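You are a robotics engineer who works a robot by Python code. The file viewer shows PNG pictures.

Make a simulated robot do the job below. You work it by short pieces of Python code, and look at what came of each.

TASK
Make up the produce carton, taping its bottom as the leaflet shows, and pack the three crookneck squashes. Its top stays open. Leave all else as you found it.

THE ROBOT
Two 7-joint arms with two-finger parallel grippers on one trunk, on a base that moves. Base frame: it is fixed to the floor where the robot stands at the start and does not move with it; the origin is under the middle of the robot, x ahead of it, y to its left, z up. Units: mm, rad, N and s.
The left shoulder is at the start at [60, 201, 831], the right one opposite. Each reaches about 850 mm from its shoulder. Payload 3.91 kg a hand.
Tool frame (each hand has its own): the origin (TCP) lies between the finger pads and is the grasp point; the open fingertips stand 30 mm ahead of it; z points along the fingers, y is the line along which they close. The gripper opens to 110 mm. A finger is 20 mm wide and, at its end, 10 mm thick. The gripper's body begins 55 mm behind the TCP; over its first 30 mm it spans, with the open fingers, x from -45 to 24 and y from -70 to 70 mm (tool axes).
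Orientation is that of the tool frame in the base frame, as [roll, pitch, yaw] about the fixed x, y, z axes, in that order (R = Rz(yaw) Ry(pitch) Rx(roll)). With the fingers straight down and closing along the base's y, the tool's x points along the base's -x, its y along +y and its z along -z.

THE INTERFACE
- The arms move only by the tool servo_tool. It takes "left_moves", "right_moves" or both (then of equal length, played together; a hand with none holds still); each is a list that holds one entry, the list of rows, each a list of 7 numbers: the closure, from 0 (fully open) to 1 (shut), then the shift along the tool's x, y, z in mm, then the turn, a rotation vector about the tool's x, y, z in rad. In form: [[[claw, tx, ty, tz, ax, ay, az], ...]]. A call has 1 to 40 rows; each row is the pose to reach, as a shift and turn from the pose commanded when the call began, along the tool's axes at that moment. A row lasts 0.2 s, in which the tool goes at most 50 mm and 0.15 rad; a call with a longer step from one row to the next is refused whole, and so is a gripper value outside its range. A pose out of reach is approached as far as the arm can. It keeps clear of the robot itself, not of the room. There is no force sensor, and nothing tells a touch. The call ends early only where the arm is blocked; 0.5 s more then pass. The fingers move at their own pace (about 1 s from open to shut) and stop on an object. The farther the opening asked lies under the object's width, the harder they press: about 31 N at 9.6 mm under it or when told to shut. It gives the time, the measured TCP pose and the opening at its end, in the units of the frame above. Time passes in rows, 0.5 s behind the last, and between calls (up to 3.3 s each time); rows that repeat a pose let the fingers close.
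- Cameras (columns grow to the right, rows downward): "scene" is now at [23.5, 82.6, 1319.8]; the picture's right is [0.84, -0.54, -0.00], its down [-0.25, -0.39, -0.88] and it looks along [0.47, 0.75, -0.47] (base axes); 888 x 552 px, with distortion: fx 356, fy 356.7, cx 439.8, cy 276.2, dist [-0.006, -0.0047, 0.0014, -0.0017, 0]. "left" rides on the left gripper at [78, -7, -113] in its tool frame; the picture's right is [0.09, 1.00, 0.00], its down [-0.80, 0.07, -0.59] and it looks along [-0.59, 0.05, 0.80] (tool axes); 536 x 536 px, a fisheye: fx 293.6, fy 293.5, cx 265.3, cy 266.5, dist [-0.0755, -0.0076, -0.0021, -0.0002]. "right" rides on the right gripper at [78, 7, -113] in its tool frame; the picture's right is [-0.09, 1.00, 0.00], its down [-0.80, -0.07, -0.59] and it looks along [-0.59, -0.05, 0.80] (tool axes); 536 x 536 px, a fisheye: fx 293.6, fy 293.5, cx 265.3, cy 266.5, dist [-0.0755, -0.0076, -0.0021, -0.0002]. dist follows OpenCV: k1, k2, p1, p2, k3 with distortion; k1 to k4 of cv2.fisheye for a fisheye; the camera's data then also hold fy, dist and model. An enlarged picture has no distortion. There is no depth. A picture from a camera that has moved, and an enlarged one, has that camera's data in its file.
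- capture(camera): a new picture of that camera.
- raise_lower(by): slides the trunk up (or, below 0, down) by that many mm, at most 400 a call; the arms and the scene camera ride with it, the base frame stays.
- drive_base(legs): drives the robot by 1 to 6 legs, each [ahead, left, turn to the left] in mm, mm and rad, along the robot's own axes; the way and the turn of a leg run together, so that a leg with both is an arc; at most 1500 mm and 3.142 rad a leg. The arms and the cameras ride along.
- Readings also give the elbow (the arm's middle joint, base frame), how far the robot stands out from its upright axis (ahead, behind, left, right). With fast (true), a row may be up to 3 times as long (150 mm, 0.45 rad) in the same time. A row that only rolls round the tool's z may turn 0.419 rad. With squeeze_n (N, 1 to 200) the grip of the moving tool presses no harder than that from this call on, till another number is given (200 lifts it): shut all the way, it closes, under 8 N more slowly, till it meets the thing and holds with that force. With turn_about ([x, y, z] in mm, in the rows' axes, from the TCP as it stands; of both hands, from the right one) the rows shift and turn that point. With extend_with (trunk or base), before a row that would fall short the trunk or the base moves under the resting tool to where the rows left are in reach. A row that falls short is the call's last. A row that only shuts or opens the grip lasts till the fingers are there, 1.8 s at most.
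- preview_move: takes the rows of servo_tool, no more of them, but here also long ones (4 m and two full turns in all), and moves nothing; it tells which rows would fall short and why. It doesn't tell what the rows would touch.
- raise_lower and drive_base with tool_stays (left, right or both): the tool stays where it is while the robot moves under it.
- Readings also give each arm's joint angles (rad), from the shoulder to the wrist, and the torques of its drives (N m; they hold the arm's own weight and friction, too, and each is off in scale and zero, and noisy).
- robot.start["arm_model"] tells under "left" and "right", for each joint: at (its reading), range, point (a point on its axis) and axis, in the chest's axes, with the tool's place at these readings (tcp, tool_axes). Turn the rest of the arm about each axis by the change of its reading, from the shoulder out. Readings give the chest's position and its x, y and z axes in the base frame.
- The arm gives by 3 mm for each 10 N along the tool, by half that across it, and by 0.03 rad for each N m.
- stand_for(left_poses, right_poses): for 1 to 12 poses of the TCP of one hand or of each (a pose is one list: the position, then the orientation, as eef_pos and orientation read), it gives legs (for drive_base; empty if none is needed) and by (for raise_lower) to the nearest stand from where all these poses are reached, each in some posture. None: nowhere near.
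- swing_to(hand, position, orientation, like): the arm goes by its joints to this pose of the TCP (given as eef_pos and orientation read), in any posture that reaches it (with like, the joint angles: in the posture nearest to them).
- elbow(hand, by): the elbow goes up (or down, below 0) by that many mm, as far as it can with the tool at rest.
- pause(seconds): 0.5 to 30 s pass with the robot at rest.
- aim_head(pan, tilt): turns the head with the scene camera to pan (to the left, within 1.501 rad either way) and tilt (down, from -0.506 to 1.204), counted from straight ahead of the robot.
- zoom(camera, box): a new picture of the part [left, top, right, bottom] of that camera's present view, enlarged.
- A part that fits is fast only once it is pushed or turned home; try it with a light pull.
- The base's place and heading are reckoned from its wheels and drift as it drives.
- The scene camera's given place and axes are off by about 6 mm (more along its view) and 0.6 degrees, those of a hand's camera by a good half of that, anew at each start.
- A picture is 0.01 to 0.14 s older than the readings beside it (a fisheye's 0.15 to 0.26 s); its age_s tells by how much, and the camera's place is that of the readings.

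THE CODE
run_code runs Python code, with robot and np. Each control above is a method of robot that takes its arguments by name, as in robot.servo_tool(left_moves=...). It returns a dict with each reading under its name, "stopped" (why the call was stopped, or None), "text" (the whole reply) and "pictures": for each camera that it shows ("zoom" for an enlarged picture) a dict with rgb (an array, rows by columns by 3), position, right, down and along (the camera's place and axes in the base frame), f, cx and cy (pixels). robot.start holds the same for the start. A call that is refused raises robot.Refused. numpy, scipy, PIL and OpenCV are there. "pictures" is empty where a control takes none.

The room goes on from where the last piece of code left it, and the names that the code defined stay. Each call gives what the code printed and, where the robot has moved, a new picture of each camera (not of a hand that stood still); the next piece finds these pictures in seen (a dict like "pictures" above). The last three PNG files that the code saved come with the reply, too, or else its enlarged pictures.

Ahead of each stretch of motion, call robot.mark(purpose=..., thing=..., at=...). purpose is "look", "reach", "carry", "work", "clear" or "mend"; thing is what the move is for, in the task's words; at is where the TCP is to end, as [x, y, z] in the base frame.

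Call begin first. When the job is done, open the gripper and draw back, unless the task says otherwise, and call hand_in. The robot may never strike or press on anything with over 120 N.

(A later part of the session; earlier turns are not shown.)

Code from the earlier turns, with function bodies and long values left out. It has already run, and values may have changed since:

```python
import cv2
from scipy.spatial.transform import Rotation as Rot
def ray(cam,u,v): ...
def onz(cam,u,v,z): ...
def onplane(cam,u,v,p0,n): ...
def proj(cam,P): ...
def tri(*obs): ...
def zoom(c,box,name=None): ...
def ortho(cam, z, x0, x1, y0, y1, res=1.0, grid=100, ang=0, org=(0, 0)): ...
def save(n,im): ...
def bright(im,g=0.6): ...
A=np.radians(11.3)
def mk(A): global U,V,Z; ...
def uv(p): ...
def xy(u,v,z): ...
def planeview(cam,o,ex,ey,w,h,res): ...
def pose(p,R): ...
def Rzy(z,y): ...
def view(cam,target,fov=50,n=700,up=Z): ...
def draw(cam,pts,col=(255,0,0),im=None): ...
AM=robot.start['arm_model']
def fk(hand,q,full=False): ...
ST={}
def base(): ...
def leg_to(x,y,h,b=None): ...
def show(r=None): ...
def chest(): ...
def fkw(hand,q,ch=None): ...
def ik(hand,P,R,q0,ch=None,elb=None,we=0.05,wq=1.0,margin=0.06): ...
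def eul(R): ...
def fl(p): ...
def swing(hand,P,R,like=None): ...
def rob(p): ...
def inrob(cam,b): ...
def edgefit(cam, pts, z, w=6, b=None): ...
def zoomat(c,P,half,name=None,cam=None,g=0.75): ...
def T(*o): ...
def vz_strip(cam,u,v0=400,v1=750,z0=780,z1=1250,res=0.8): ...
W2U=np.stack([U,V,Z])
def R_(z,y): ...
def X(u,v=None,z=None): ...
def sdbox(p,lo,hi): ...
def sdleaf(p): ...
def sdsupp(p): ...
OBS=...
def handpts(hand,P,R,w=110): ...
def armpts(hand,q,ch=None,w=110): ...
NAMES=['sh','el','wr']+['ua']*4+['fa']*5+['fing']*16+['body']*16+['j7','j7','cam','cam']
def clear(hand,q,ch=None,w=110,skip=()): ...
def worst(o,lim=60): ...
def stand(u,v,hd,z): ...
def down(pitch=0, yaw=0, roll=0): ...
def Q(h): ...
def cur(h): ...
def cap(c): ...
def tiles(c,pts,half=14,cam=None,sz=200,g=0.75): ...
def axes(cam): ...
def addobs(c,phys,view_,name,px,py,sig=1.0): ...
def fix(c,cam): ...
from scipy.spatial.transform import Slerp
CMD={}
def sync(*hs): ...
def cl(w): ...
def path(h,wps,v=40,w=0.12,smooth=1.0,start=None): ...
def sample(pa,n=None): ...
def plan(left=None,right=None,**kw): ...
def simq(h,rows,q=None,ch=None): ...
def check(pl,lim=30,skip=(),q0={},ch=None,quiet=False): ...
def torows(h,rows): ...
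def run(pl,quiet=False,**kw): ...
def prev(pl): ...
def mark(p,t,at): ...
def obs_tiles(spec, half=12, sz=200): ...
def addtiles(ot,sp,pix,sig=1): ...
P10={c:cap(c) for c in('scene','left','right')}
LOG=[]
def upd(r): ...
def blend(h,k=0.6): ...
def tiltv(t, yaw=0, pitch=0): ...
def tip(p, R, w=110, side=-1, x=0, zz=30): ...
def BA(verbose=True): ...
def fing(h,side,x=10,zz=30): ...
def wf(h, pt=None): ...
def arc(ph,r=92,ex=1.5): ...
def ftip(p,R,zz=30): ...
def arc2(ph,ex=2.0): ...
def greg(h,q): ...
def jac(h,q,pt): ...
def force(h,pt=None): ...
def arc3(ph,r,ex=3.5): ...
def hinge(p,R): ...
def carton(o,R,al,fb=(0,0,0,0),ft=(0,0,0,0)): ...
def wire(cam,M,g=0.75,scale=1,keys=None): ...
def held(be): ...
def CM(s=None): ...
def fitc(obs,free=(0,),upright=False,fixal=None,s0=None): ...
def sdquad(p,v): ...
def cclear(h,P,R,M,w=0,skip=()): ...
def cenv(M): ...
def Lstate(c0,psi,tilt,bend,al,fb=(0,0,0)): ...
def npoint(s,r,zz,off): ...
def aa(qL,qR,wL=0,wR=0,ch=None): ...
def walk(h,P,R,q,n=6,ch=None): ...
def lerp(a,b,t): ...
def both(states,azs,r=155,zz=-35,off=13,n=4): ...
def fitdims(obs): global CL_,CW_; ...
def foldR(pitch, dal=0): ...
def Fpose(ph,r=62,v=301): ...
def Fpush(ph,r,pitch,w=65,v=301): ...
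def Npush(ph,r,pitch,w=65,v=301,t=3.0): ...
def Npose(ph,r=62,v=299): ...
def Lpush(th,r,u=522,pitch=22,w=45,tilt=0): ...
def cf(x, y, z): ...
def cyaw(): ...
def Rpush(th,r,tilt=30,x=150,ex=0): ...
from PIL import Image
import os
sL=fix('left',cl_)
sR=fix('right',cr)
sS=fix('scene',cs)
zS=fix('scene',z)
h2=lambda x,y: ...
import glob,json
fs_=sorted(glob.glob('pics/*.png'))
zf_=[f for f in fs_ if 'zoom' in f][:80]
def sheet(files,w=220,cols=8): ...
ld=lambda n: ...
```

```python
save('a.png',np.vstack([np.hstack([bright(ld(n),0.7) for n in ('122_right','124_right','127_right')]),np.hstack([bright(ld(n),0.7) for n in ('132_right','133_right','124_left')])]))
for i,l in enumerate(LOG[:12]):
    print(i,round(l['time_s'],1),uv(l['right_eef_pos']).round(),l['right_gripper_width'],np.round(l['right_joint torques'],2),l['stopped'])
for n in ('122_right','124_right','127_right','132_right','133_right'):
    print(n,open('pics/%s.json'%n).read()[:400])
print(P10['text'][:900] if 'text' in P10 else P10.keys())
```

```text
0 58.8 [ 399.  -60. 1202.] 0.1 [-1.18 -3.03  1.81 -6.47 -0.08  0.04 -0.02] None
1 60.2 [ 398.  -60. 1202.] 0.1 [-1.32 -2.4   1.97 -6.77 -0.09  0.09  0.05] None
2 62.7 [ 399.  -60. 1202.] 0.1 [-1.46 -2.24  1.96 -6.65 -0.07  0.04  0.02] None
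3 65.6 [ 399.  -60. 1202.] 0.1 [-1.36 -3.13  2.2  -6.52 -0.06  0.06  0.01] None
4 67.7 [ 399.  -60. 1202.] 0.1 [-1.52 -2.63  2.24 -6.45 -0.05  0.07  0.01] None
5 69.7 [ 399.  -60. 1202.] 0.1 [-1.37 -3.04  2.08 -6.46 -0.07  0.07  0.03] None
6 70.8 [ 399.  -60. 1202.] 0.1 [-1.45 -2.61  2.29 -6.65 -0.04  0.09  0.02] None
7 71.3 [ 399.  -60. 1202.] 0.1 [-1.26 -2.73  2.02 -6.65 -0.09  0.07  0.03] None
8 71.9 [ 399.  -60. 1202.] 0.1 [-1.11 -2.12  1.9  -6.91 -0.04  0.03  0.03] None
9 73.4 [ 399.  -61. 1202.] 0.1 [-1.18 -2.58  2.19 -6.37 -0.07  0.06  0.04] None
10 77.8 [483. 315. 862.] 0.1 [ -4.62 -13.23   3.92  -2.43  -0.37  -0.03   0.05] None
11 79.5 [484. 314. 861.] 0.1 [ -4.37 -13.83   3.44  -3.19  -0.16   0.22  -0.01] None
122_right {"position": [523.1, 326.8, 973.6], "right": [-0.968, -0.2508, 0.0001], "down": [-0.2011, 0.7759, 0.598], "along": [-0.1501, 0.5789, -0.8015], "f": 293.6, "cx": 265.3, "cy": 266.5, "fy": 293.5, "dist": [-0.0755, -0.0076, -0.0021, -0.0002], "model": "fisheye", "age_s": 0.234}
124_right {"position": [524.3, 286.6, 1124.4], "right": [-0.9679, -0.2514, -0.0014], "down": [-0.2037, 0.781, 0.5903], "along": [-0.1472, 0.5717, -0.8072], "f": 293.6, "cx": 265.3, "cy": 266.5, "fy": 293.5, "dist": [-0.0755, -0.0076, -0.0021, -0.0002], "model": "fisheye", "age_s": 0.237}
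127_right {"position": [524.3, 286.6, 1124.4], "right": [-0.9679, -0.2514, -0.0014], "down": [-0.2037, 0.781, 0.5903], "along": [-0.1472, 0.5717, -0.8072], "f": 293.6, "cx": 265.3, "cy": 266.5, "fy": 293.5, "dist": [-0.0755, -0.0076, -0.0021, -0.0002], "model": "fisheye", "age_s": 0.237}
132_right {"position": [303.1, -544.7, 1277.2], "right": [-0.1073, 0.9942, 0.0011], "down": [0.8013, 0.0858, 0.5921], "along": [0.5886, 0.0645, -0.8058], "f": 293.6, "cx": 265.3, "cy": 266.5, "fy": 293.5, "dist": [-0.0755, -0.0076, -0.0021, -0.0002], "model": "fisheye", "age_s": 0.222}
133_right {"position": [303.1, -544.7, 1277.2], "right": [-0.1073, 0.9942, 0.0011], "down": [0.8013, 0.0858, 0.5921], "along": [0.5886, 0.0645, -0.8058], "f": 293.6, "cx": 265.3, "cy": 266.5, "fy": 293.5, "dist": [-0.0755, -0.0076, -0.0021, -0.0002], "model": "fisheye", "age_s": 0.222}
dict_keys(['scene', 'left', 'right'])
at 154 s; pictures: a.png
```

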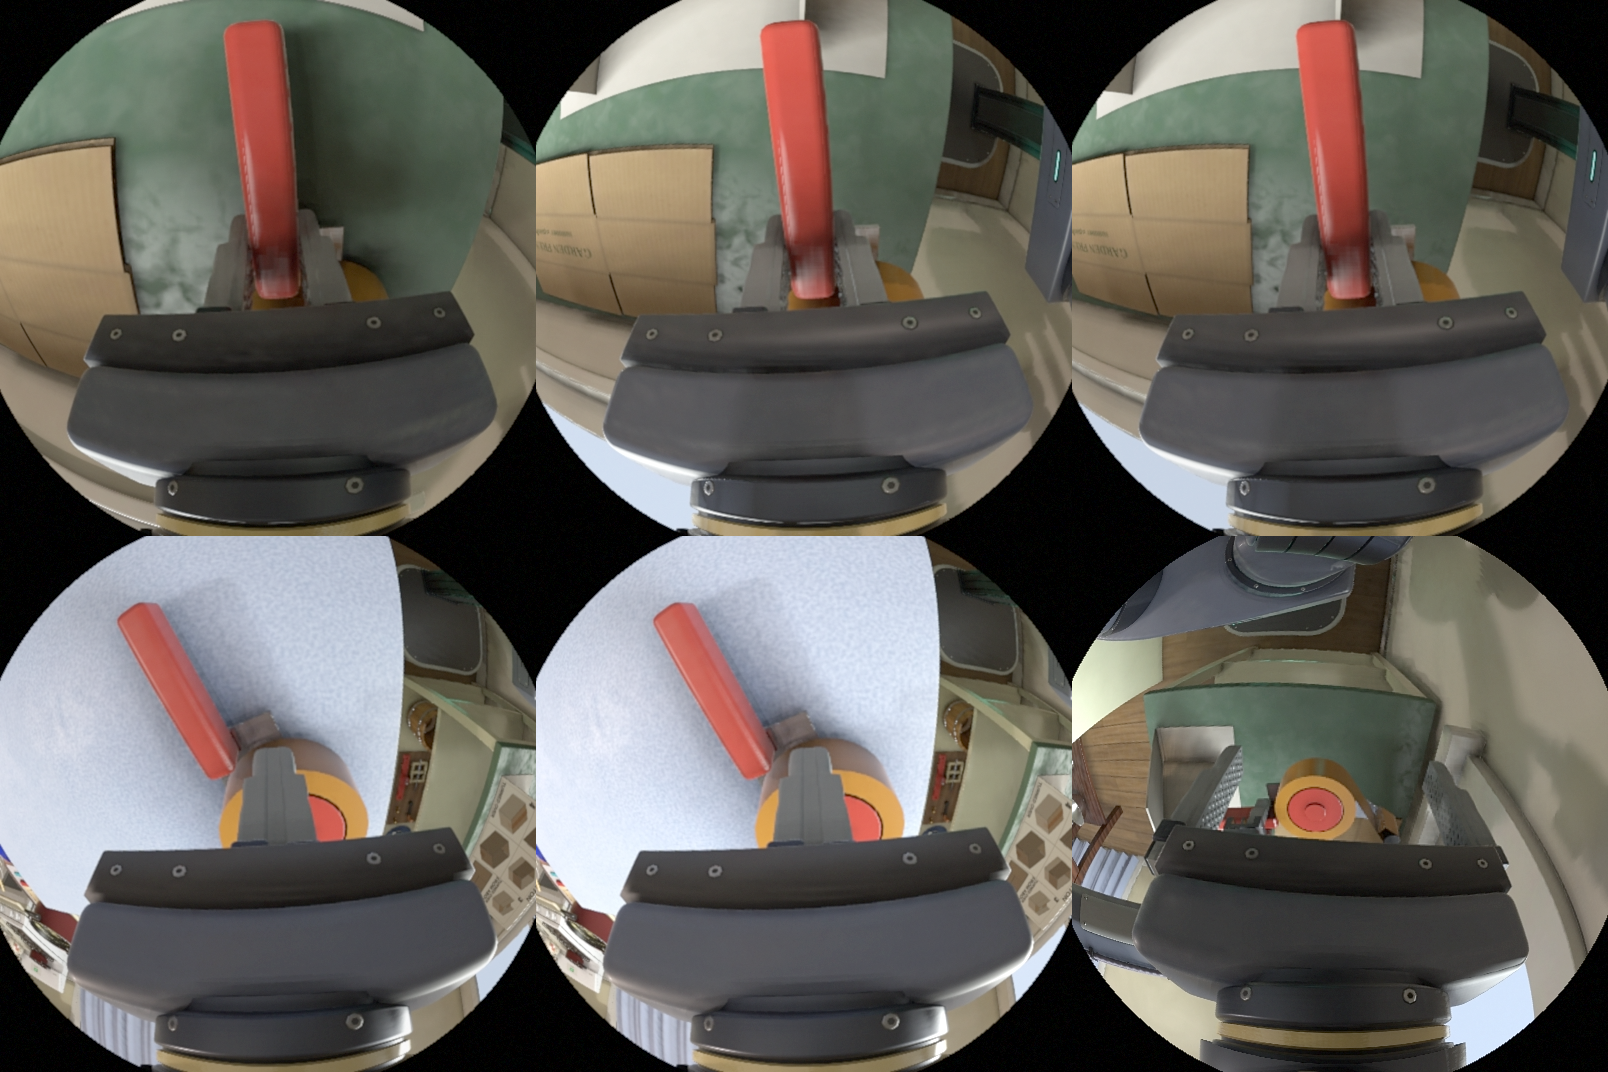

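```python
P_,R__,pts,axs=fkw('right',Q('right'));print('sh',uv(pts[1]).round(),'ua',np.linalg.norm(pts[3]-pts[1]),'fa',np.linalg.norm(pts[5]-pts[3]),'hand',np.linalg.norm(P_-pts[5]),'chest',uv(chest()[0]).round())
print('L sh',uv(fkw('left',Q('left'))[2][1]).round())
KO=np.array([481.5,324.3,1016.]);KY=6.8
def KR(): return Rot.from_euler('z',np.radians(KY)).as_matrix()
def kf(x,y,z): return KO+KR()@np.array([x,y,z],float)
def unk(pw): return KR().T@(uv(pw)-KO)
ROLLER=np.array([-183.6,-32.7,6.5]);ROLLC=np.array([-79,26.7,6.5]);BLADE=np.array([-171.5,-8.6,6.5])
def grasp(p,gx0=None,gz0=None):
    a=np.radians(p);Rg=np.array([[np.cos(a),0,-np.sin(a)],[0,1,0],[np.sin(a),0,np.cos(a)]])
    if gx0 is None: gx0=-14+30*np.sin(a)+10*np.cos(a)
    if gz0 is None: gz0=30-30*np.cos(a)-10*np.sin(a)
    return np.array([gx0,0,gz0]),Rg
def gunpose(x,z,th,y=0):
    a=np.radians(th);Rg=W2U.T@KR()@np.array([[-np.sin(a),np.cos(a),0],[0,0,1],[np.cos(a),np.sin(a),0]])
    return X(kf(x,y,z))-Rg@ROLLER,Rg
def g2t(G,gr): return G[0]+G[1]@gr[0],G[1]@gr[1]
def t2g(Tl,gr): Rg=Tl[1]@gr[1].T;return Tl[0]-Rg@gr[0],Rg
def gunpts(G):
    p=[];r=[];n=[]
    for z in(-8,6.5,25): p.append([ROLLER[0],ROLLER[1],z]);r.append(11.5);n.append('roller')
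    for z in(-10,29):
        for a in np.arange(0,360,30): p.append([ROLLC[0]+44*np.cos(np.radians(a)),ROLLC[1]+44*np.sin(np.radians(a)),z]);r.append(9);n.append('roll')
        p.append([ROLLC[0],ROLLC[1],z]);r.append(12);n.append('roll')
    for x in np.linspace(-10,95,6): p.append([x,0,5]);r.append(16);n.append('handle')
    for q in([-150,-20,35],[-120,-15,35],[-10,35,35],[-10,-8,35]): p.append(q);r.append(5);n.append('plate')
    return G[0]+np.array(p)@G[1].T,np.array(r,float),n
def flatgun(u,v,yaw,zs): return X(u,v,zs+38),down(0,yaw)
GC=flatgun(263.8,-638.5,16,1069)
def multi(h,P,R,ch,n=14,seed=0):
    rg=np.array(AM[h]['range']);rs=np.random.RandomState(seed);out=[]
    for i in range(n):
        q,e1,e2=ik(h,P,R,rs.uniform(rg[:,0],rg[:,1])*0.7,ch,wq=0.3)
        q,e1,e2=ik(h,P,R,q,ch,wq=0.1)
        out.append((q,e1,e2))
    return out
for p in(0,20,30,40):
    gr=grasp(p);Pt,Rt_=g2t(GC,gr);w_=Pt-205*Rt_[:,2]
    s='p %d gr %s: '%(p,gr[0].round())
    for hd in(20,10,0,-10):
        ch=stand(111,124,hd,1108);s+=' hd%d d=%d'%(hd,np.linalg.norm(w_-fkw('right',Q('right'),ch)[2][1]))
    print(s)
    for th in(0,-15,-30):
        Pt,Rt_=g2t(gunpose(268,-50,th),gr);w_=Pt-205*Rt_[:,2];s='   start th %d wrist %s '%(th,uv(w_).round())
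        for hd in(20,30,40,50):
            ch=stand(125,124,hd,1130);s+=' hd%d d=%d'%(hd,np.linalg.norm(w_-fkw('right',Q('right'),ch)[2][1]))
        print(s)
    Pt,Rt_=g2t(gunpose(-12,-50,48),gr);print('   end wrist',uv(Pt-205*Rt_[:,2]).round())
```

```text
sh [ 239.  -47. 1107.] ua 338.06454332053136 fa 311.98653012530247 hand 205.00071458434874 chest [ 114.  123. 1107.]
L sh [ 100.  331. 1108.]
p 0 gr [-4.  0.  0.]:  hd20 d=626 hd10 d=611 hd0 d=603 hd-10 d=603
   start th 0 wrist [ 805.  150. 1146.]  hd20 d=589 hd30 d=555 hd40 d=525 hd50 d=500
   start th -15 wrist [ 850.  155. 1131.]  hd20 d=633 hd30 d=599 hd40 d=569 hd50 d=545
   start th -30 wrist [ 890.  160. 1105.]  hd20 d=673 hd30 d=639 hd40 d=609 hd50 d=585
   end wrist [ 384.  100. 1110.]
p 20 gr [ 6.  0. -2.]:  hd20 d=644 hd10 d=625 hd0 d=612 hd-10 d=608
   start th 0 wrist [ 804.  161. 1225.]  hd20 d=599 hd30 d=565 hd40 d=535 hd50 d=510
   start th -15 wrist [ 869.  168. 1208.]  hd20 d=660 hd30 d=626 hd40 d=596 hd50 d=571
   start th -30 wrist [ 928.  175. 1174.]  hd20 d=715 hd30 d=681 hd40 d=651 hd50 d=627
   end wrist [ 324.  103. 1164.]
p 30 gr [10.  0. -1.]:  hd20 d=653 hd10 d=631 hd0 d=617 hd-10 d=610
   start th 0 wrist [ 802.  176. 1262.]  hd20 d=609 hd30 d=576 hd40 d=545 hd50 d=520
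   start th -15 wrist [ 877.  185. 1243.]  hd20 d=678 hd30 d=644 hd40 d=614 hd50 d=588
   start th -30 wrist [ 944.  193. 1206.]  hd20 d=738 hd30 d=705 hd40 d=675 hd50 d=649
   end wrist [ 295.  116. 1188.]
p 40 gr [13.  0.  1.]:  hd20 d=660 hd10 d=637 hd0 d=621 hd-10 d=613
   start th 0 wrist [ 799.  198. 1294.]  hd20 d=623 hd30 d=589 hd40 d=559 hd50 d=533
   start th -15 wrist [ 883.  208. 1275.]  hd20 d=697 hd30 d=663 hd40 d=633 hd50 d=607
   start th -30 wrist [ 958.  217. 1234.]  hd20 d=762 hd30 d=728 hd40 d=698 hd50 d=672
   end wrist [ 268.  135. 1210.]
at 154 s; pictures: none, as the robot has not moved
```

```python
def gclear(G,qL=None,ch=None,wL=84,lim=60):
    p,r,n=gunpts(G);pu=p@W2U.T;o={}
    for k,f in OBS.items():
        d=f(pu)-r;i=d.argmin()
        if d[i]<lim:o[k]=(int(d[i]),n[i])
    if qL is not None:
        a,ra=armpts('left',qL,ch,wL);d=np.linalg.norm(p[:,None]-a[None],axis=-1)-r[:,None]-ra[None];k=np.unravel_index(d.argmin(),d.shape)
        if d[k]<lim:o['left']=(int(d[k]),n[k[0]],NAMES[k[1]])
    c=(chest() if ch is None else ch)[0];d=np.linalg.norm((p-c)[:,:2],axis=1)-r;o['axis']=int(d.min())
    return o
def rep(nm,h,q,e1,e2,ch,w=22):
    print(nm,'err',e1,e2,'q',q.round(2),'elb',uv(fkw(h,q,ch)[2][3]).round(),worst(clear(h,q,ch,w),45))
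gr=grasp(30)
S1_=stand(115,85,30,1125)
qL=walk('left',*cur('left'),Q('left'),ch=S1_)[0];rep('L','left',qL,0,0,S1_,84)
q=Q('right')
Pg,Rg_=g2t(GC,gr)
for nm,P,R in [('up',X(600,270,1180),tiltv(10,60)),('mid',X(560,-200,1260),down(10,20)),('pre',Pg+[0,0,90],Rg_),('grasp',Pg,Rg_),('lift',Pg+X(40,60,120),Rg_)]:
    q,e1,e2=walk('right',P,R,q,10,S1_);rep(nm,'right',q,e1,e2,S1_)
qlift=q
Ps,Rs=g2t(gunpose(285,-50,-8),gr)
print('start sols')
for q_,e1,e2 in multi('right',Ps,Rs,S1_):
    if e1<3: rep('','right',q_,round(e1,1),round(e2,3),S1_)
```

```text
L err 0 0 q [-0.47  0.57  0.04  1.85 -0.68  0.58  0.58] elb [ 197.  387. 1421.] {}
up err 0.0 0.0 q [-0.08  0.66  0.49  1.16 -0.42  1.57  0.03] elb [ 484.  -23. 1381.] {}
mid err 0.0 0.0 q [ 0.5  -0.31 -0.14  1.61 -0.24  1.48 -0.51] elb [ 219. -162. 1444.] {}
pre err 10.2 0.057 q [-0.64 -0.87 -2.22  0.18 -0.02  1.99 -1.77] elb [ 196. -355. 1276.] {}
grasp err 0.0 0.0 q [-0.61 -0.94 -2.24  0.36 -0.04  1.83 -1.84] elb [ 181. -360. 1257.] {'ctop': (8, 'fing'), 'cbody': (38, 'fing')}
lift err 0.0 0.0 q [-0.42 -0.65 -2.14  0.61  0.1   1.86 -1.71] elb [ 191. -303. 1348.] {}
start sols
 err 2.0 0.01 q [0.08 1.3  0.49 0.09 0.19 1.45 1.99] elb [ 576.   54. 1202.] {}
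 err 2.0 0.01 q [ 0.05  1.29 -0.02  0.09  0.69  1.46  1.97] elb [ 572.   60. 1206.] {}
 err 2.0 0.01 q [0.08 1.3  0.44 0.09 0.24 1.45 1.99] elb [ 575.   54. 1203.] {}
 err 2.0 0.01 q [ 0.01  1.33 -1.39  0.09 -1.09 -1.52 -1.19] elb [ 567.   77. 1200.] {}
 err 2.0 0.01 q [0.06 1.29 0.03 0.09 0.64 1.46 1.97] elb [ 573.   59. 1206.] {}
 err 2.0 0.01 q [ 0.02  1.31 -0.74  0.09 -1.74 -1.49 -1.19] elb [ 568.   70. 1206.] {}
 err 2.0 0.01 q [ 0.02  1.31 -0.9   0.09 -1.58 -1.5  -1.19] elb [ 568.   72. 1205.] {}
 err 2.0 0.01 q [ 0.02  1.31 -0.91  0.09 -1.57 -1.5  -1.19] elb [ 568.   72. 1205.] {}
 err 2.0 0.01 q [ 0.02  1.31 -0.95  0.09 -1.53 -1.5  -1.19] elb [ 568.   72. 1204.] {}
 err 2.0 0.01 q [ 0.08  1.38  2.51  0.09  1.31 -1.51 -1.09] elb [ 578.   62. 1177.] {'leaf': (39, 'el')}
at 154 s; pictures: none, as the robot has not moved
```

```python
def shR(u,v,hd,z,h='right'): return fkw(h,Q(h),stand(u,v,hd,z))[2][1]
for p in(25,30,35):
  gr=grasp(p);Pg,Rg_=g2t(GC,gr);w1=Pg-205*Rg_[:,2]
  for th in(-5,-10,-15):
    Ps,Rs=g2t(gunpose(278,-50,th),gr);w2=Ps-205*Rs[:,2];best=(1e9,)
    for hd in range(20,75,5):
        for v in range(-40,130,10):
            s=shR(113,v,hd,1140);d=max(np.linalg.norm(w1-s),np.linalg.norm(w2-s))
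            if d<best[0]:best=(round(d),hd,v)
    print(p,th,best)
print(ST['trunk travel left (down, up)'])
```

```text
25 -5 (603, 55, -40)
25 -10 (612, 60, -40)
25 -15 (627, 60, -30)
30 -5 (610, 55, -40)
30 -10 (620, 60, -40)
30 -15 (637, 65, -40)
35 -5 (617, 55, -30)
35 -10 (629, 60, -40)
35 -15 (643, 65, -40)
[-552.0, 38.0]
at 154 s; pictures: none, as the robot has not moved
```

```python
gr=grasp(28);Pg,Rg_=g2t(GC,gr);w1=Pg-205*Rg_[:,2]
Ps,Rs=g2t(gunpose(276,-50,-8),gr);w2=Ps-205*Rs[:,2]
for hd in(30,35,40,45):
    for v in(10,40,70):
        ch=stand(115,v,hd,1140);s=shR(115,v,hd,1140)
        q,e1,e2=ik('right',Pg,Rg_,np.array([0,-1,-1,0.6,0,1.5,-1.5]),ch,wq=0.3)
        qL,f1,f2=walk('left',*cur('left'),Q('left'),ch=ch)
        print(hd,v,round(np.linalg.norm(w1-s)),round(np.linalg.norm(w2-s)),q.round(2),round(e1,1),'L',qL.round(2),f1)
```

```text
30 10 562 671 [-0.16 -1.   -1.5   1.05 -0.51  1.55 -1.58] 0.0 L [-0.26  0.57  0.07  1.82 -0.64  0.54  0.36] 0.0
30 40 591 657 [-0.29 -1.02 -1.54  0.86 -0.55  1.63 -1.61] 0.0 L [-0.34  0.58  0.05  1.84 -0.67  0.54  0.46] 0.0
30 70 619 645 [-0.44 -1.04 -1.58  0.62 -0.6   1.73 -1.67] 0.0 L [-0.43  0.59  0.03  1.86 -0.7   0.54  0.56] 0.0
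35 10 578 654 [-0.12 -1.05 -1.52  0.95 -0.53  1.6  -1.62] 0.0 L [-0.3   0.64  0.11  1.75 -0.65  0.57  0.34] 0.0
35 40 606 640 [-0.26 -1.06 -1.55  0.74 -0.57  1.69 -1.66] 0.0 L [-0.39  0.65  0.09  1.77 -0.67  0.57  0.44] 0.0
35 70 635 628 [-0.44 -1.08 -1.6   0.44 -0.62  1.82 -1.74] 0.0 L [-0.47  0.66  0.08  1.79 -0.69  0.56  0.53] 0.0
40 10 594 637 [-0.09 -1.09 -1.54  0.84 -0.55  1.66 -1.66] 0.0 L [-0.35  0.71  0.15  1.67 -0.65  0.61  0.32] 0.0
40 40 622 625 [-0.24 -1.1  -1.57  0.59 -0.59  1.76 -1.71] 0.0 L [-0.43  0.72  0.14  1.7  -0.67  0.6   0.41] 0.0
40 70 651 613 [-0.53 -1.11 -2.06  0.09 -0.28  1.95 -1.88] 0.8 L [-0.5   0.72  0.12  1.72 -0.69  0.59  0.5 ] 0.0
45 10 611 622 [-0.08 -1.13 -1.56  0.7  -0.57  1.72 -1.7 ] 0.0 L [-0.4   0.78  0.19  1.6  -0.65  0.64  0.3 ] 0.0
45 40 639 610 [-0.27 -1.15 -1.61  0.37 -0.62  1.86 -1.79] 0.0 L [-0.47  0.78  0.18  1.63 -0.67  0.63  0.39] 0.0
45 70 668 599 [-0.42 -1.16 -1.62  0.09 -0.69  1.92 -1.87] 9.7 L [-0.54  0.79  0.16  1.65 -0.69  0.62  0.47] 0.0
at 154 s; pictures: none, as the robot has not moved
```

```python
gr=grasp(28);print(gr[0])
S1_=stand(115,25,42,1140)
qL=walk('left',*cur('left'),Q('left'),ch=S1_)[0];rep('L','left',qL,0,0,S1_,84)
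# right hand lifts first, then rides with the base
q,e1,e2=walk('right',X(600,230,1170),tiltv(10,50),Q('right'),8);rep('up','right',q,e1,e2,None)
q,e1,e2=walk('right',X(520,-230,1270),down(10,0),q,8);rep('mid','right',q,e1,e2,None)
print('after base',uv(fkw('right',q,S1_)[0]).round())
Pg,Rg_=g2t(GC,gr)
for nm,P,R in [('mid',X(470,-380,1270),down(20,10)),('pre',Pg+X(10,10,80),Rg_),('grasp',Pg,Rg_),('lift',Pg+X(20,40,100),Rg_)]:
    q,e1,e2=walk('right',P,R,q,10,S1_);rep(nm,'right',q,e1,e2,S1_)
Ps,Rs=g2t(gunpose(282,-50,-8),gr);sl=Slerp([0,1],Rot.from_matrix([Rg_,Rs]))
for s,P in [(0.25,X(350,-520,1280)),(0.5,X(480,-400,1330)),(0.75,X(640,-170,1340)),(0.9,X(750,80,1340)),(1,X(810,300,1290)),(1,Ps+[0,0,70]),(1,Ps)]:
    R=sl(s).as_matrix();q,e1,e2=walk('right',P,R,q,10,S1_);rep(str(s),'right',q,e1,e2,S1_);G=t2g((P,R),gr);print('     gun',gclear(G,qL,S1_),'roller',uv(G[0]+G[1]@ROLLER).round(),aa(qL,q,84,22,S1_))
for x,z,th in[(271,-50,-8),(271,0,-8),(259,12,-8),(180,12,-4),(120,12,0),(100,12,0),(100,12,-10)]:
    G=gunpose(x,z,th);q,e1,e2=walk('right',*g2t(G,gr),q,5,S1_);rep(str((x,z,th)),'right',q,e1,e2,S1_);print('     gun',gclear(G,qL,S1_),aa(qL,q,84,22,S1_))
qmid=q
```

```text
[ 8.914  0.    -1.183]
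L err 0 0 q [-0.41  0.74  0.16  1.66 -0.66  0.61  0.36] elb [ 180.  354. 1406.] {}
up err 0.0 0.0 q [-0.11  0.62  0.5   1.22 -0.41  1.55  0.09] elb [ 449.  -49. 1372.] {}
mid err 0.0 0.0 q [ 0.45 -0.27 -0.1   1.5  -0.28  1.55 -0.28] elb [ 188. -145. 1427.] {}
after base [ 623. -152. 1303.]
mid err 0.0 0.0 q [ 0.44 -0.71 -0.73  1.58 -0.37  1.48 -0.76] elb [ 146. -219. 1413.] {}
pre err 0.0 0.0 q [-0.19 -1.05 -1.32  0.53 -0.73  1.93 -1.61] elb [ 152. -360. 1278.] {}
grasp err 0.0 0.0 q [-0.17 -1.18 -1.36  0.66 -0.77  1.78 -1.64] elb [ 127. -361. 1243.] {'ctop': (8, 'fing'), 'cbody': (38, 'fing')}
lift err 0.0 0.0 q [-0.05 -1.03 -1.26  0.74 -0.66  1.88 -1.51] elb [ 128. -334. 1298.] {}
0.25 err 0.0 0.0 q [ 0.01 -0.65 -1.43  0.88 -0.44  1.99 -0.94] elb [ 201. -290. 1393.] {}
     gun {'axis': 545} roller [ 524. -556. 1198.] (266, 'sh', 'sh')
0.5 err 21.3 0.153 q [ 0.27 -0.22 -1.33  1.11  0.    1.99 -0.33] elb [ 305. -204. 1457.] {}
     gun {'axis': 488} roller [ 590. -462. 1181.] (266, 'sh', 'sh')
0.75 err 4.9 0.036 q [-0.99 -0.46 -1.32  1.08  0.    1.99  1.35] elb [ 381. -306. 1382.] {}
     gun {'axis': 510} roller [ 663. -218. 1152.] (266, 'sh', 'sh')
0.9 err 0.0 0.0 q [-2.07 -0.61 -1.83  0.86 -0.09  1.62  1.99] elb [ 532. -213. 1343.] {}
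     gun {'axis': 592} roller [ 721.   58. 1148.] (266, 'sh', 'sh')
1 err 55.1 0.224 q [-2.23 -0.98 -1.57  1.14 -0.57  0.91  2.42] elb [ 605. -173. 1241.] {}
     gun {'axis': 677} roller [ 750.  301. 1104.] (225, 'body', 'body')
1 err 79.8 0.277 q [-2.23 -1.15 -1.57  1.24 -0.74  0.74  2.43] elb [ 620. -164. 1186.] {}
     gun {'axis': 710} roller [ 762.  358. 1036.] (184, 'body', 'body')
1 err 69.1 0.242 q [-2.23 -1.29 -1.57  1.24 -0.84  0.75  2.39] elb [ 625. -156. 1141.] {}
     gun {'axis': 710} roller [762. 358. 966.] (175, 'body', 'body')
(271, -50, -8) err 64.5 0.227 q [-2.23 -1.28 -1.57  1.25 -0.85  0.76  2.41] elb [ 625. -156. 1143.] {}
     gun {'axis': 700} (169, 'body', 'body')
(271, 0, -8) err 72.0 0.251 q [-2.23 -1.18 -1.57  1.26 -0.77  0.75  2.44] elb [ 621. -162. 1175.] {}
     gun {'axis': 700} (174, 'body', 'body')
(259, 12, -8) err 69.3 0.242 q [-2.23 -1.15 -1.57  1.28 -0.75  0.75  2.46] elb [ 620. -164. 1185.] {}
     gun {'axis': 689} (170, 'body', 'body')
(180, 12, -4) err 37.7 0.129 q [-2.23 -1.07 -1.57  1.46 -0.81  0.73  2.59] elb [ 614. -169. 1212.] {}
     gun {'axis': 615} (117, 'body', 'body')
(120, 12, 0) err 20.2 0.064 q [-2.23 -0.98 -1.57  1.64 -0.89  0.66  2.75] elb [ 604. -174. 1242.] {}
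     gun {'left': (58, 'roller', 'fing'), 'axis': 560} (75, 'body', 'body')
(100, 12, 0) err 17.0 0.052 q [-2.23 -0.95 -1.57  1.68 -0.91  0.64  2.8 ] elb [ 601. -175. 1251.] {}
     gun {'left': (40, 'roller', 'fing'), 'axis': 542} (67, 'body', 'body')
(100, 12, -10) err 24.0 0.081 q [-2.23 -1.04 -1.57  1.57 -0.8   0.72  2.76] elb [ 611. -171. 1223.] {}
     gun {'left': (40, 'roller', 'fing'), 'axis': 542} (81, 'body', 'body')
at 154 s; pictures: none, as the robot has not moved
```

```python
qlift=ik('right',Pg+X(20,40,100),Rg_,np.array([-0.05,-1.03,-1.26,0.74,-0.66,1.88,-1.51]),S1_)[0]
Pa,Ra=g2t(gunpose(290,60,-4),gr)
qa=ik('right',Pa,Ra,np.array([0.1,0.8,0.3,0.7,0.3,1.4,1.9]),S1_,wq=0.3)[0];qa=ik('right',Pa,Ra,qa,S1_)[0];print(qa.round(2))
from scipy.interpolate import CubicSpline
def jpath(qs,n=12):
    t=np.r_[0,np.cumsum([np.abs(b-a).max() for a,b in zip(qs[:-1],qs[1:])])];return CubicSpline(t/t[-1],np.array(qs),bc_type='natural')(np.linspace(0,1,n))
qm=(qlift+qa)/2+np.array([0.35,0,0,0.25,0,-0.1,0])
for q in jpath([qlift,qm,qa],11):
    P,R,pts,_=fkw('right',q,S1_);G=t2g((P,R),gr);gp=gunpts(G)
    print(q.round(2),'tcp',uv(P).round(),'roller',uv(G[0]+G[1]@ROLLER).round(),'gx',uv(G[1][:,0]).round(2),'gz',uv(G[1][:,2]).round(2),gclear(G,qL,S1_,lim=100),worst(clear('right',q,S1_,22),60))
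q=qa
for x,z,th in[(280,-50,-8),(271,-50,-8),(271,0,-8),(259,12,-8),(180,12,-4),(120,12,0),(100,12,0),(100,12,-10)]:
    G=gunpose(x,z,th);q,e1,e2=walk('right',*g2t(G,gr),q,5,S1_);rep(str((x,z,th)),'right',q,e1,e2,S1_);print('     gun',gclear(G,qL,S1_),aa(qL,q,84,22,S1_))
qmid=q
```

```text
[0.17 1.09 0.32 0.12 0.34 1.43 2.07]
[-0.05 -1.03 -1.26  0.74 -0.66  1.88 -1.51] tcp [ 275. -601. 1208.] roller [ 469. -579. 1200.] gx [-0.96 -0.28  0.  ] gz [ 0. -0. -1.] {'ctop': (95, 'roll'), 'axis': 570} {}
[ 0.07 -0.82 -1.1   0.75 -0.56  1.8  -1.15] tcp [ 332. -574. 1334.] roller [ 525. -603. 1332.] gx [-1.   -0.03 -0.01] gz [ 0.02 -0.1  -0.99] {'axis': 592} {}
[ 0.19 -0.61 -0.94  0.76 -0.46  1.73 -0.79] tcp [ 417. -521. 1427.] roller [ 601. -586. 1438.] gx [-0.98  0.17 -0.08] gz [ 0.05 -0.14 -0.99] {'axis': 559} {}
[ 0.29 -0.39 -0.79  0.75 -0.36  1.66 -0.43] tcp [ 524. -450. 1477.] roller [ 696. -540. 1497.] gx [-0.94  0.3  -0.13] gz [ 0.1  -0.12 -0.99] {'axis': 540} {}
[ 0.37 -0.18 -0.63  0.73 -0.26  1.61 -0.08] tcp [ 638. -365. 1484.] roller [ 800. -474. 1501.] gx [-0.9   0.41 -0.14] gz [ 0.14 -0.02 -0.99] {'axis': 554} {}
[ 0.41  0.03 -0.47  0.68 -0.16  1.56  0.28] tcp [ 744. -267. 1457.] roller [ 897. -388. 1455.] gx [-0.87  0.49 -0.07] gz [ 0.17  0.16 -0.97] {'axis': 592} {}
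[ 0.41  0.24 -0.31  0.6  -0.06  1.52  0.64] tcp [ 827. -149. 1413.] roller [ 972. -274. 1374.] gx [-0.84  0.54  0.1 ] gz [ 0.16  0.4  -0.9 ] {'axis': 636} {}
[ 0.38  0.46 -0.16  0.5   0.04  1.49  1.  ] tcp [ 874.  -15. 1366.] roller [1005. -128. 1274.] gx [-0.78  0.52  0.36] gz [ 0.09  0.65 -0.75] {'axis': 676} {}
[0.32 0.67 0.   0.38 0.14 1.47 1.36] tcp [ 883.  122. 1325.] roller [ 981.   41. 1176.] gx [-0.64  0.4   0.66] gz [-0.01  0.85 -0.52] {'axis': 710} {}
[0.25 0.88 0.16 0.26 0.24 1.45 1.71] tcp [ 860.  250. 1293.] roller [ 897.  213. 1104.] gx [-0.36  0.2   0.91] gz [-0.1   0.96 -0.25] {'leaf': (64, 'roller'), 'axis': 739} {}
[0.17 1.09 0.32 0.12 0.34 1.43 2.07] tcp [ 816.  356. 1266.] roller [ 769.  359. 1076.] gx [0.07 0.01 1.  ] gz [-0.12  0.99 -0.  ] {'axis': 718} {}
(280, -50, -8) err 0.0 0.0 q [0.31 1.08 0.36 0.52 0.4  1.18 1.89] elb [ 598.    0. 1260.] {}
     gun {'axis': 708} (220, 'body', 'body')
(271, -50, -8) err 0.0 0.0 q [0.32 1.04 0.37 0.61 0.4  1.14 1.88] elb [ 596.   -9. 1271.] {}
     gun {'axis': 700} (211, 'body', 'body')
(271, 0, -8) err 0.0 0.0 q [0.27 1.01 0.35 0.49 0.39 1.23 1.98] elb [ 589.    0. 1282.] {}
     gun {'axis': 700} (225, 'body', 'body')
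(259, 12, -8) err 0.0 0.0 q [0.27 0.95 0.36 0.58 0.39 1.2  1.98] elb [ 583.  -10. 1299.] {}
     gun {'axis': 689} (219, 'body', 'body')
(180, 12, -4) err 0.0 0.0 q [0.33 0.65 0.43 1.2  0.46 0.84 1.85] elb [ 541.  -73. 1371.] {}
     gun {'axis': 615} (135, 'body', 'body')
(120, 12, 0) err 0.0 0.0 q [0.36 0.47 0.51 1.53 0.53 0.63 1.76] elb [ 504. -104. 1404.] {}
     gun {'left': (58, 'roller', 'fing'), 'axis': 560} (79, 'body', 'body')
(100, 12, 0) err 0.0 0.0 q [0.36 0.44 0.53 1.6  0.55 0.59 1.75] elb [ 495. -110. 1411.] {}
     gun {'left': (40, 'roller', 'fing'), 'axis': 542} (64, 'wr', 'body')
(100, 12, -10) err 0.0 0.0 q [0.36 0.54 0.48 1.43 0.54 0.76 1.87] elb [ 520.  -93. 1391.] {}
     gun {'left': (40, 'roller', 'fing'), 'axis': 542} (89, 'body', 'body')
at 154 s; pictures: none, as the robot has not moved
```

```python
def chlerp(a,b,s):
    ha=np.arctan2(a[1][1,0],a[1][0,0]);hb=np.arctan2(b[1][1,0],b[1][0,0])
    return a[0]+(b[0]-a[0])*s,Rot.from_euler('z',ha+(hb-ha)*s).as_matrix()
def Lside(x,y=72,z=0,w=80,pitch=25):
    R=down(pitch,KY);return X(kf(x,y,z))-R@np.array([10,-(w/2+5),30]),R
for S2_,nm in[(stand(20,110,5,1140),'a'),(stand(-10,130,15,1100),'b'),(stand(0,150,0,1100),'c')]:
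    print('=====',nm)
    ql=qL.copy();q=qmid.copy();PR=fkw('right',q,S1_)[:2];PL=cur('left')
    for s in np.linspace(0,1,6)[1:]:
        ch=chlerp(S1_,S2_,s);ql=ik('left',*PL,ql,ch,margin=0.02)[0];q=ik('right',*PR,q,ch,margin=0.02)[0]
    rep('L','left',ql,0,0,S2_,84);rep('R','right',q,0,0,S2_)
    ql,e1,e2=walk('left',*Lside(130),ql,6,S2_);rep('Lside','left',ql,e1,e2,S2_,80)
    for x,z,th in[(100,12,0),(50,12,15),(0,12,30),(-12,0,48),(-12,-50,48),(-12,-50,25)]:
        G=gunpose(x,z,th);q,e1,e2=walk('right',*g2t(G,gr),q,5,S2_);rep(str((x,z,th)),'right',q,e1,e2,S2_)
        w_=fkw('right',q,S2_)[2][5];print('     gun',gclear(G,ql,S2_,80),aa(ql,q,80,22,S2_),'wrist in chest',(S2_[1].T@(w_-S2_[0])).round())
```

```text
===== a
L err 0 0 q [-0.27  0.49 -0.14  1.86 -0.68  0.54  0.65] elb [ 210.  390. 1435.] {}
R err 0 0 q [-0.36  1.41  0.41  0.05  0.32  1.48  2.07] elb [ 399.   33. 1232.] {}
Lside err 0.0 0.0 q [ 0.12  0.6   0.01  1.51 -0.51  0.6   0.2 ] elb [ 240.  448. 1394.] {'wall': (10, 'body'), 'sill': (39, 'fing')}
(100, 12, 0) err 0.0 0.0 q [-0.27  1.12  0.43  0.65  0.31  1.13  1.87] elb [ 386.  -34. 1307.] {}
     gun {'left': (17, 'roll', 'body'), 'axis': 589} (60, 'body', 'fing') wrist in chest [617. -11. 177.]
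(50, 12, 15) err 0.0 0.0 q [-0.16  0.78  0.57  1.38  0.35  0.62  1.61] elb [ 335. -112. 1378.] {}
     gun {'left': (15, 'roll', 'body'), 'axis': 501} (38, 'wr', 'fing') wrist in chest [491. -15. 175.]
(0, 12, 30) err 0.0 0.0 q [-0.03  0.62  0.8   1.85  0.36  0.17  1.41] elb [ 300. -157. 1400.] {}
     gun {'left': (32, 'roll', 'body'), 'axis': 388} (72, 'fa', 'fing') wrist in chest [368. -19. 154.]
(-12, 0, 48) err 0.0 0.0 q [ 0.02  0.69  0.94  2.19  0.19 -0.35  1.28] elb [ 319. -160. 1383.] {}
     gun {'left': (58, 'roll', 'cam'), 'axis': 310} (115, 'ua', 'cam') wrist in chest [280. -22.  93.]
(-12, -50, 48) err 0.0 0.0 q [ 0.04  0.86  0.89  2.23  0.08 -0.48  1.24] elb [ 359. -148. 1344.] {}
     gun {'axis': 310} (119, 'ua', 'cam') wrist in chest [280. -22.  43.]
(-12, -50, 25) err 0.0 0.0 q [0.04 0.78 0.83 1.88 0.28 0.11 1.42] elb [ 340. -156. 1364.] {}
     gun {'left': (35, 'roll', 'body'), 'axis': 398} (86, 'cam', 'fing') wrist in chest [380. -19. 101.]
===== b
L err 0 0 q [-0.38  0.66  0.    1.55 -0.61  0.75  0.58] elb [ 176.  407. 1378.] {}
R err 0 0 q [-0.18  1.27  0.39  0.05  0.32  1.57  2.1 ] elb [ 401.   51. 1213.] {}
Lside err 0.0 0.0 q [-0.09  0.79  0.09  1.18 -0.52  0.82  0.21] elb [ 211.  459. 1331.] {'wall': (10, 'body'), 'sill': (39, 'fing')}
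(100, 12, 0) err 0.0 0.0 q [-0.08  0.97  0.42  0.68  0.33  1.2   1.89] elb [ 378.  -21. 1289.] {}
     gun {'left': (17, 'roll', 'body'), 'axis': 611} (60, 'body', 'fing') wrist in chest [ 629. -145.  217.]
(50, 12, 15) err 0.0 0.0 q [0.03 0.61 0.55 1.38 0.39 0.73 1.62] elb [ 311.  -98. 1359.] {}
     gun {'left': (15, 'roll', 'body'), 'axis': 521} (38, 'wr', 'fing') wrist in chest [ 505. -127.  215.]
(0, 12, 30) err 0.0 0.0 q [0.2  0.4  0.81 1.86 0.52 0.32 1.33] elb [ 256. -145. 1384.] {}
     gun {'left': (32, 'roll', 'body'), 'axis': 405} (68, 'fa', 'fing') wrist in chest [ 383. -110.  194.]
(-12, 0, 48) err 0.0 0.0 q [ 0.44  0.5   1.2   2.22  0.4  -0.2   1.13] elb [ 283. -174. 1356.] {}
     gun {'left': (58, 'roll', 'cam'), 'axis': 324} (105, 'fa', 'fing') wrist in chest [295. -97. 133.]
(-12, -50, 48) err 0.0 0.0 q [ 0.43  0.68  1.14  2.28  0.29 -0.36  1.08] elb [ 331. -168. 1316.] {}
     gun {'axis': 324} (125, 'cam', 'fing') wrist in chest [295. -97.  83.]
(-12, -50, 25) err 0.0 0.0 q [0.29 0.55 0.87 1.91 0.47 0.24 1.32] elb [ 299. -148. 1355.] {}
     gun {'left': (35, 'roll', 'body'), 'axis': 416} (86, 'cam', 'fing') wrist in chest [ 395. -111.  141.]
===== c
L err 0 0 q [-0.29  0.43 -0.13  1.8  -0.65  0.67  0.69] elb [ 194.  417. 1403.] {}
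R err 0 0 q [-0.39  1.37  0.41  0.05  0.33  1.48  2.08] elb [ 365.   45. 1207.] {}
Lside err 0.0 0.0 q [ 0.06  0.53 -0.05  1.5  -0.48  0.68  0.25] elb [ 228.  461. 1372.] {'wall': (10, 'body'), 'sill': (39, 'fing')}
(100, 12, 0) err 0.0 0.0 q [-0.41  1.32  0.4   0.11  0.31  1.49  1.96] elb [ 359.   42. 1225.] {}
     gun {'left': (17, 'roll', 'body'), 'axis': 595} (60, 'body', 'fing') wrist in chest [636.   3. 217.]
(50, 12, 15) err 0.0 0.0 q [-0.23  0.79  0.51  1.21  0.36  0.82  1.62] elb [ 292.  -83. 1343.] {}
     gun {'left': (15, 'roll', 'body'), 'axis': 504} (38, 'wr', 'fing') wrist in chest [511. -12. 215.]
(0, 12, 30) err 0.0 0.0 q [-0.07  0.56  0.74  1.73  0.45  0.39  1.35] elb [ 238. -139. 1373.] {}
     gun {'left': (32, 'roll', 'body'), 'axis': 388} (72, 'fa', 'fing') wrist in chest [389. -27. 194.]
(-12, 0, 48) err 0.0 0.0 q [ 0.16  0.64  1.08  2.11  0.34 -0.11  1.11] elb [ 257. -175. 1345.] {}
     gun {'left': (58, 'roll', 'cam'), 'axis': 306} (115, 'fa', 'fing') wrist in chest [301. -37. 133.]
(-12, -50, 48) err 0.0 0.0 q [ 0.18  0.8   1.06  2.17  0.24 -0.25  1.05] elb [ 298. -174. 1305.] {}
     gun {'axis': 306} (125, 'cam', 'fing') wrist in chest [301. -37.  83.]
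(-12, -50, 25) err 0.0 0.0 q [0.   0.69 0.78 1.78 0.4  0.33 1.34] elb [ 275. -142. 1344.] {}
     gun {'left': (35, 'roll', 'body'), 'axis': 398} (86, 'cam', 'fing') wrist in chest [400. -25. 141.]
at 154 s; pictures: none, as the robot has not moved
```

```python
gr=grasp(29);Pg,Rg_=g2t(GC,gr)
mark('reach','tape dispenser',Pg)
b=X(112,25,0);leg=leg_to(b[0],b[1],A+np.radians(42));print(leg)
pL0=cur('left');pR0=cur('right')
r=upd(robot.drive_base(legs=[leg],tool_stays='both'));print(r['text'][:600])
show();print(uv(cur('left')[0]-pL0[0]).round(1),uv(cur('right')[0]-pR0[0]).round(1),force('left'),force('right'))
```

```text
[-50.811372202678186, -85.96422395583052, 0.3782604913129777]
time_s: 157.7
left_eef_pos: [444.1, 426.3, 1045.5]
left_orientation: [3.136, 0.39, -2.828]
left_gripper_width: 84.1
left_joint angles: [-0.421, 0.695, 0.176, 1.618, -0.602, 0.705, 0.309]
left_joint torques: [-3.68, -8.81, 1.86, -1.92, 0.13, 0.14, 0.14]
left_elbow: [91.8, 372.4, 1383.1]
right_eef_pos: [548.4, 435.4, 1045.9]
right_orientation: [-3.141, 0.211, -1.258]
right_gripper_width: 0.0
right_joint angles: [0.129, 0.766, 0.529, 1.33, -0.628, 1.121, -0.436]
right_joint torques: [-6.73, -14.3, 4.59, -4.99, 0.08, -0.25, 0.05]
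right_elbow: [531.9, 92.8, 1328.0]
trunk travel left (down, up): [-5
t 157.7 stopped None base [107.9    45.9     0.935] uv [114.802  23.868] chest 1107.3 out [630.0, 287.0, 293.0, 394.0]
  left [ 519.   331.  1045.5] z [ 0.377  0.05  -0.925] y [-0.118  0.993  0.005] w 84.1 elb [ 163.  347. 1383.] q [-0.42  0.7   0.18  1.62 -0.6   0.7   0.31]
  right [ 623.1  319.5 1045.9] z [-0.024  0.208 -0.978] y [-0.993 -0.115 -0.001] w 0.0 elb [ 540.  -13. 1328.] q [ 0.13  0.77  0.53  1.33 -0.63  1.12 -0.44]
[ 1.   0.2 -0.8] [-0.8  1.2  1. ] [ 0.8 -0.7 -9.4] [-0.   0.1  0.3]
at 158 s; pictures: scene
```

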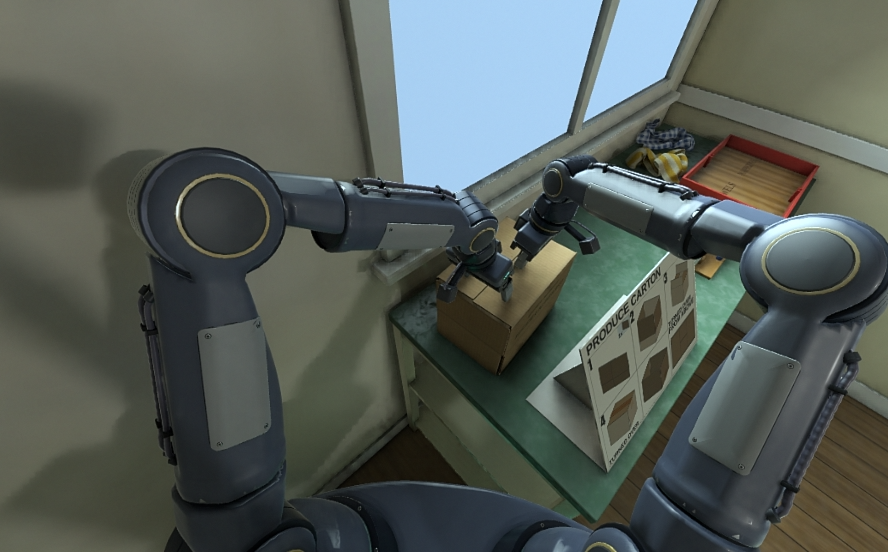

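```python
CMDL_old=CMD['left'];sync('right')
print(uv(CMD['left'][0]),uv(cur('left')[0]))
Ppre=Pg+X(8,12,75)
pl=plan(right=[(X(620,312,1085),None,None,25),(X(600,210,1175),tiltv(8,62),None),(X(570,-40,1235),down(8,35),None),(X(480,-330,1245),down(18,18),cl(30)),(X(330,-560,1225),down(27,16),cl(60)),(Ppre,Rg_,cl(60),30)],v=44,smooth=1.5)
check(pl,45);prev(pl)
sS=fix('scene',cap('scene'))
z=zoomat('scene',X(700,40,940),110,None,sS);zS=fix('scene',z)
# rectify the leaflet
e=np.array([0,150,261.]);e/=np.linalg.norm(e)
aa_,bb_=np.meshgrid(np.arange(480,930,0.35),np.arange(310,-10,-0.35))
Pp=(np.array([0,-30,825.])+aa_[...,None]*np.array([1,0,0])+bb_[...,None]*e).reshape(-1,3)@W2U
q_=proj(zS,Pp).astype(np.float32).reshape(aa_.shape+(2,))
save('a.png',bright(cv2.remap(zS['rgb'],q_[...,0],q_[...,1],cv2.INTER_CUBIC),0.7))
```

```text
[ 517.688  330.734 1044.716] [ 519.023  331.016 1045.5  ]
right 33 rows; ikerr 0.0 0.0 q [-0.21 -0.97 -1.56  0.41 -0.5   1.99 -1.68] elb [ 174. -359. 1267.] {}
arm-arm (13, 'body', 'body', 1)
every row is in reach
at 158 s; pictures: scene, a.png
```

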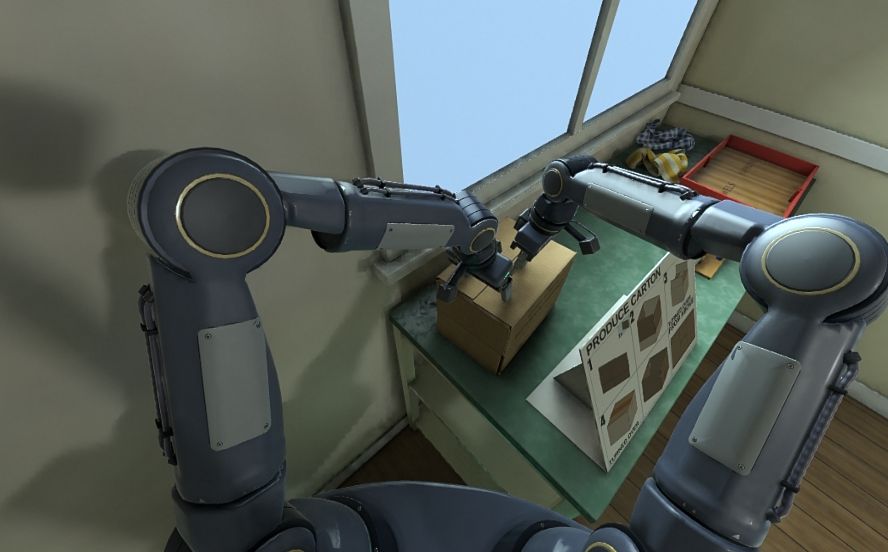

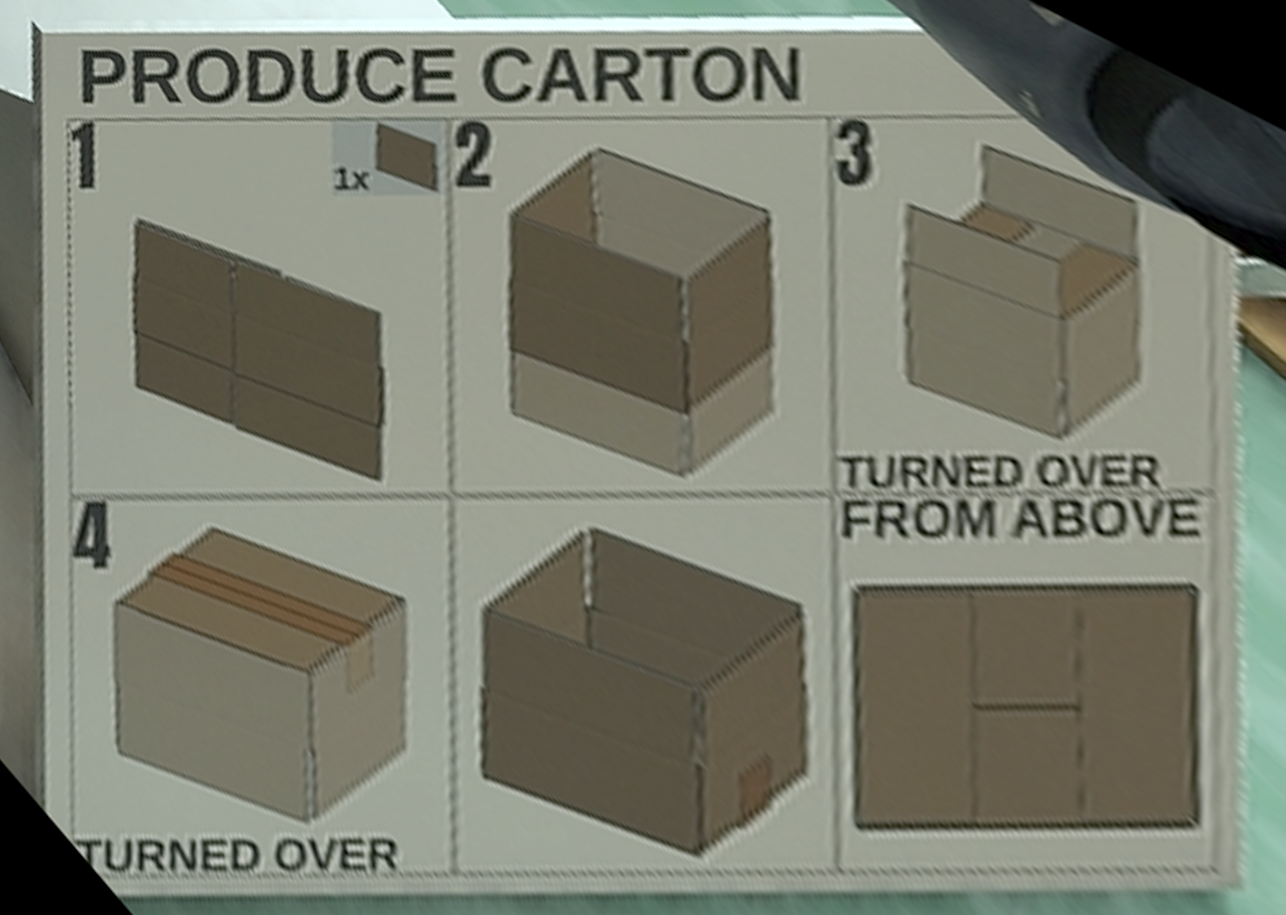

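```python
Ppre=Pg+X(8,15,65)
pl=plan(right=[(X(632,305,1080),None,None,25),(X(625,210,1175),tiltv(8,70),None),(X(580,-40,1235),down(8,38),None),(X(480,-330,1245),down(18,18),cl(30)),(X(330,-560,1215),down(27,16),cl(60)),(Ppre,Rg_,cl(60),30)],v=44,smooth=1.5)
check(pl,45)
r=run(pl);blend('right');print(force('left'))
cR=fix('right',cap('right'))
def wiregun(cam,G,g=0.75,scale=2):
    a=np.radians(np.arange(0,360,15));circ=lambda c,r,z:np.stack([c[0]+r*np.cos(a),c[1]+r*np.sin(a),0*a+z],1)
    M={'b1':circ(ROLLER,11.5,-19),'b2':circ(ROLLC,52,-17),'w1':np.array([[-20,-11,-10],[105,-11,-10],[105,11,-10],[-20,11,-10.]]),'t1':np.array([[BLADE[0],BLADE[1],-17],[BLADE[0],BLADE[1],31.]]),'b3':circ(ROLLER,11.5,33)}
    return wire(cam,{k:G[0]+v@G[1].T for k,v in M.items()},g,scale)
save('a.png',wiregun(cR,GC,1.0))
```

```text
right 32 rows; ikerr 0.0 0.0 q [-0.18 -1.05 -1.25  0.5  -0.76  1.98 -1.6 ] elb [ 153. -360. 1247.] {}
arm-arm (16, 'body', 'body', 1)
right at [ 263.  -625.9 1171.7] err [ 0.1  0.2 -1.4] rot [0.006 0.005 0.   ] w 59.9 elb [ 148. -357. 1255.] q [-0.17 -1.03 -1.35  0.52 -0.67  1.96 -1.61] {}
[ 0.3 -0.4 -7.8]
at 165 s; pictures: scene, right, left, a.png
```

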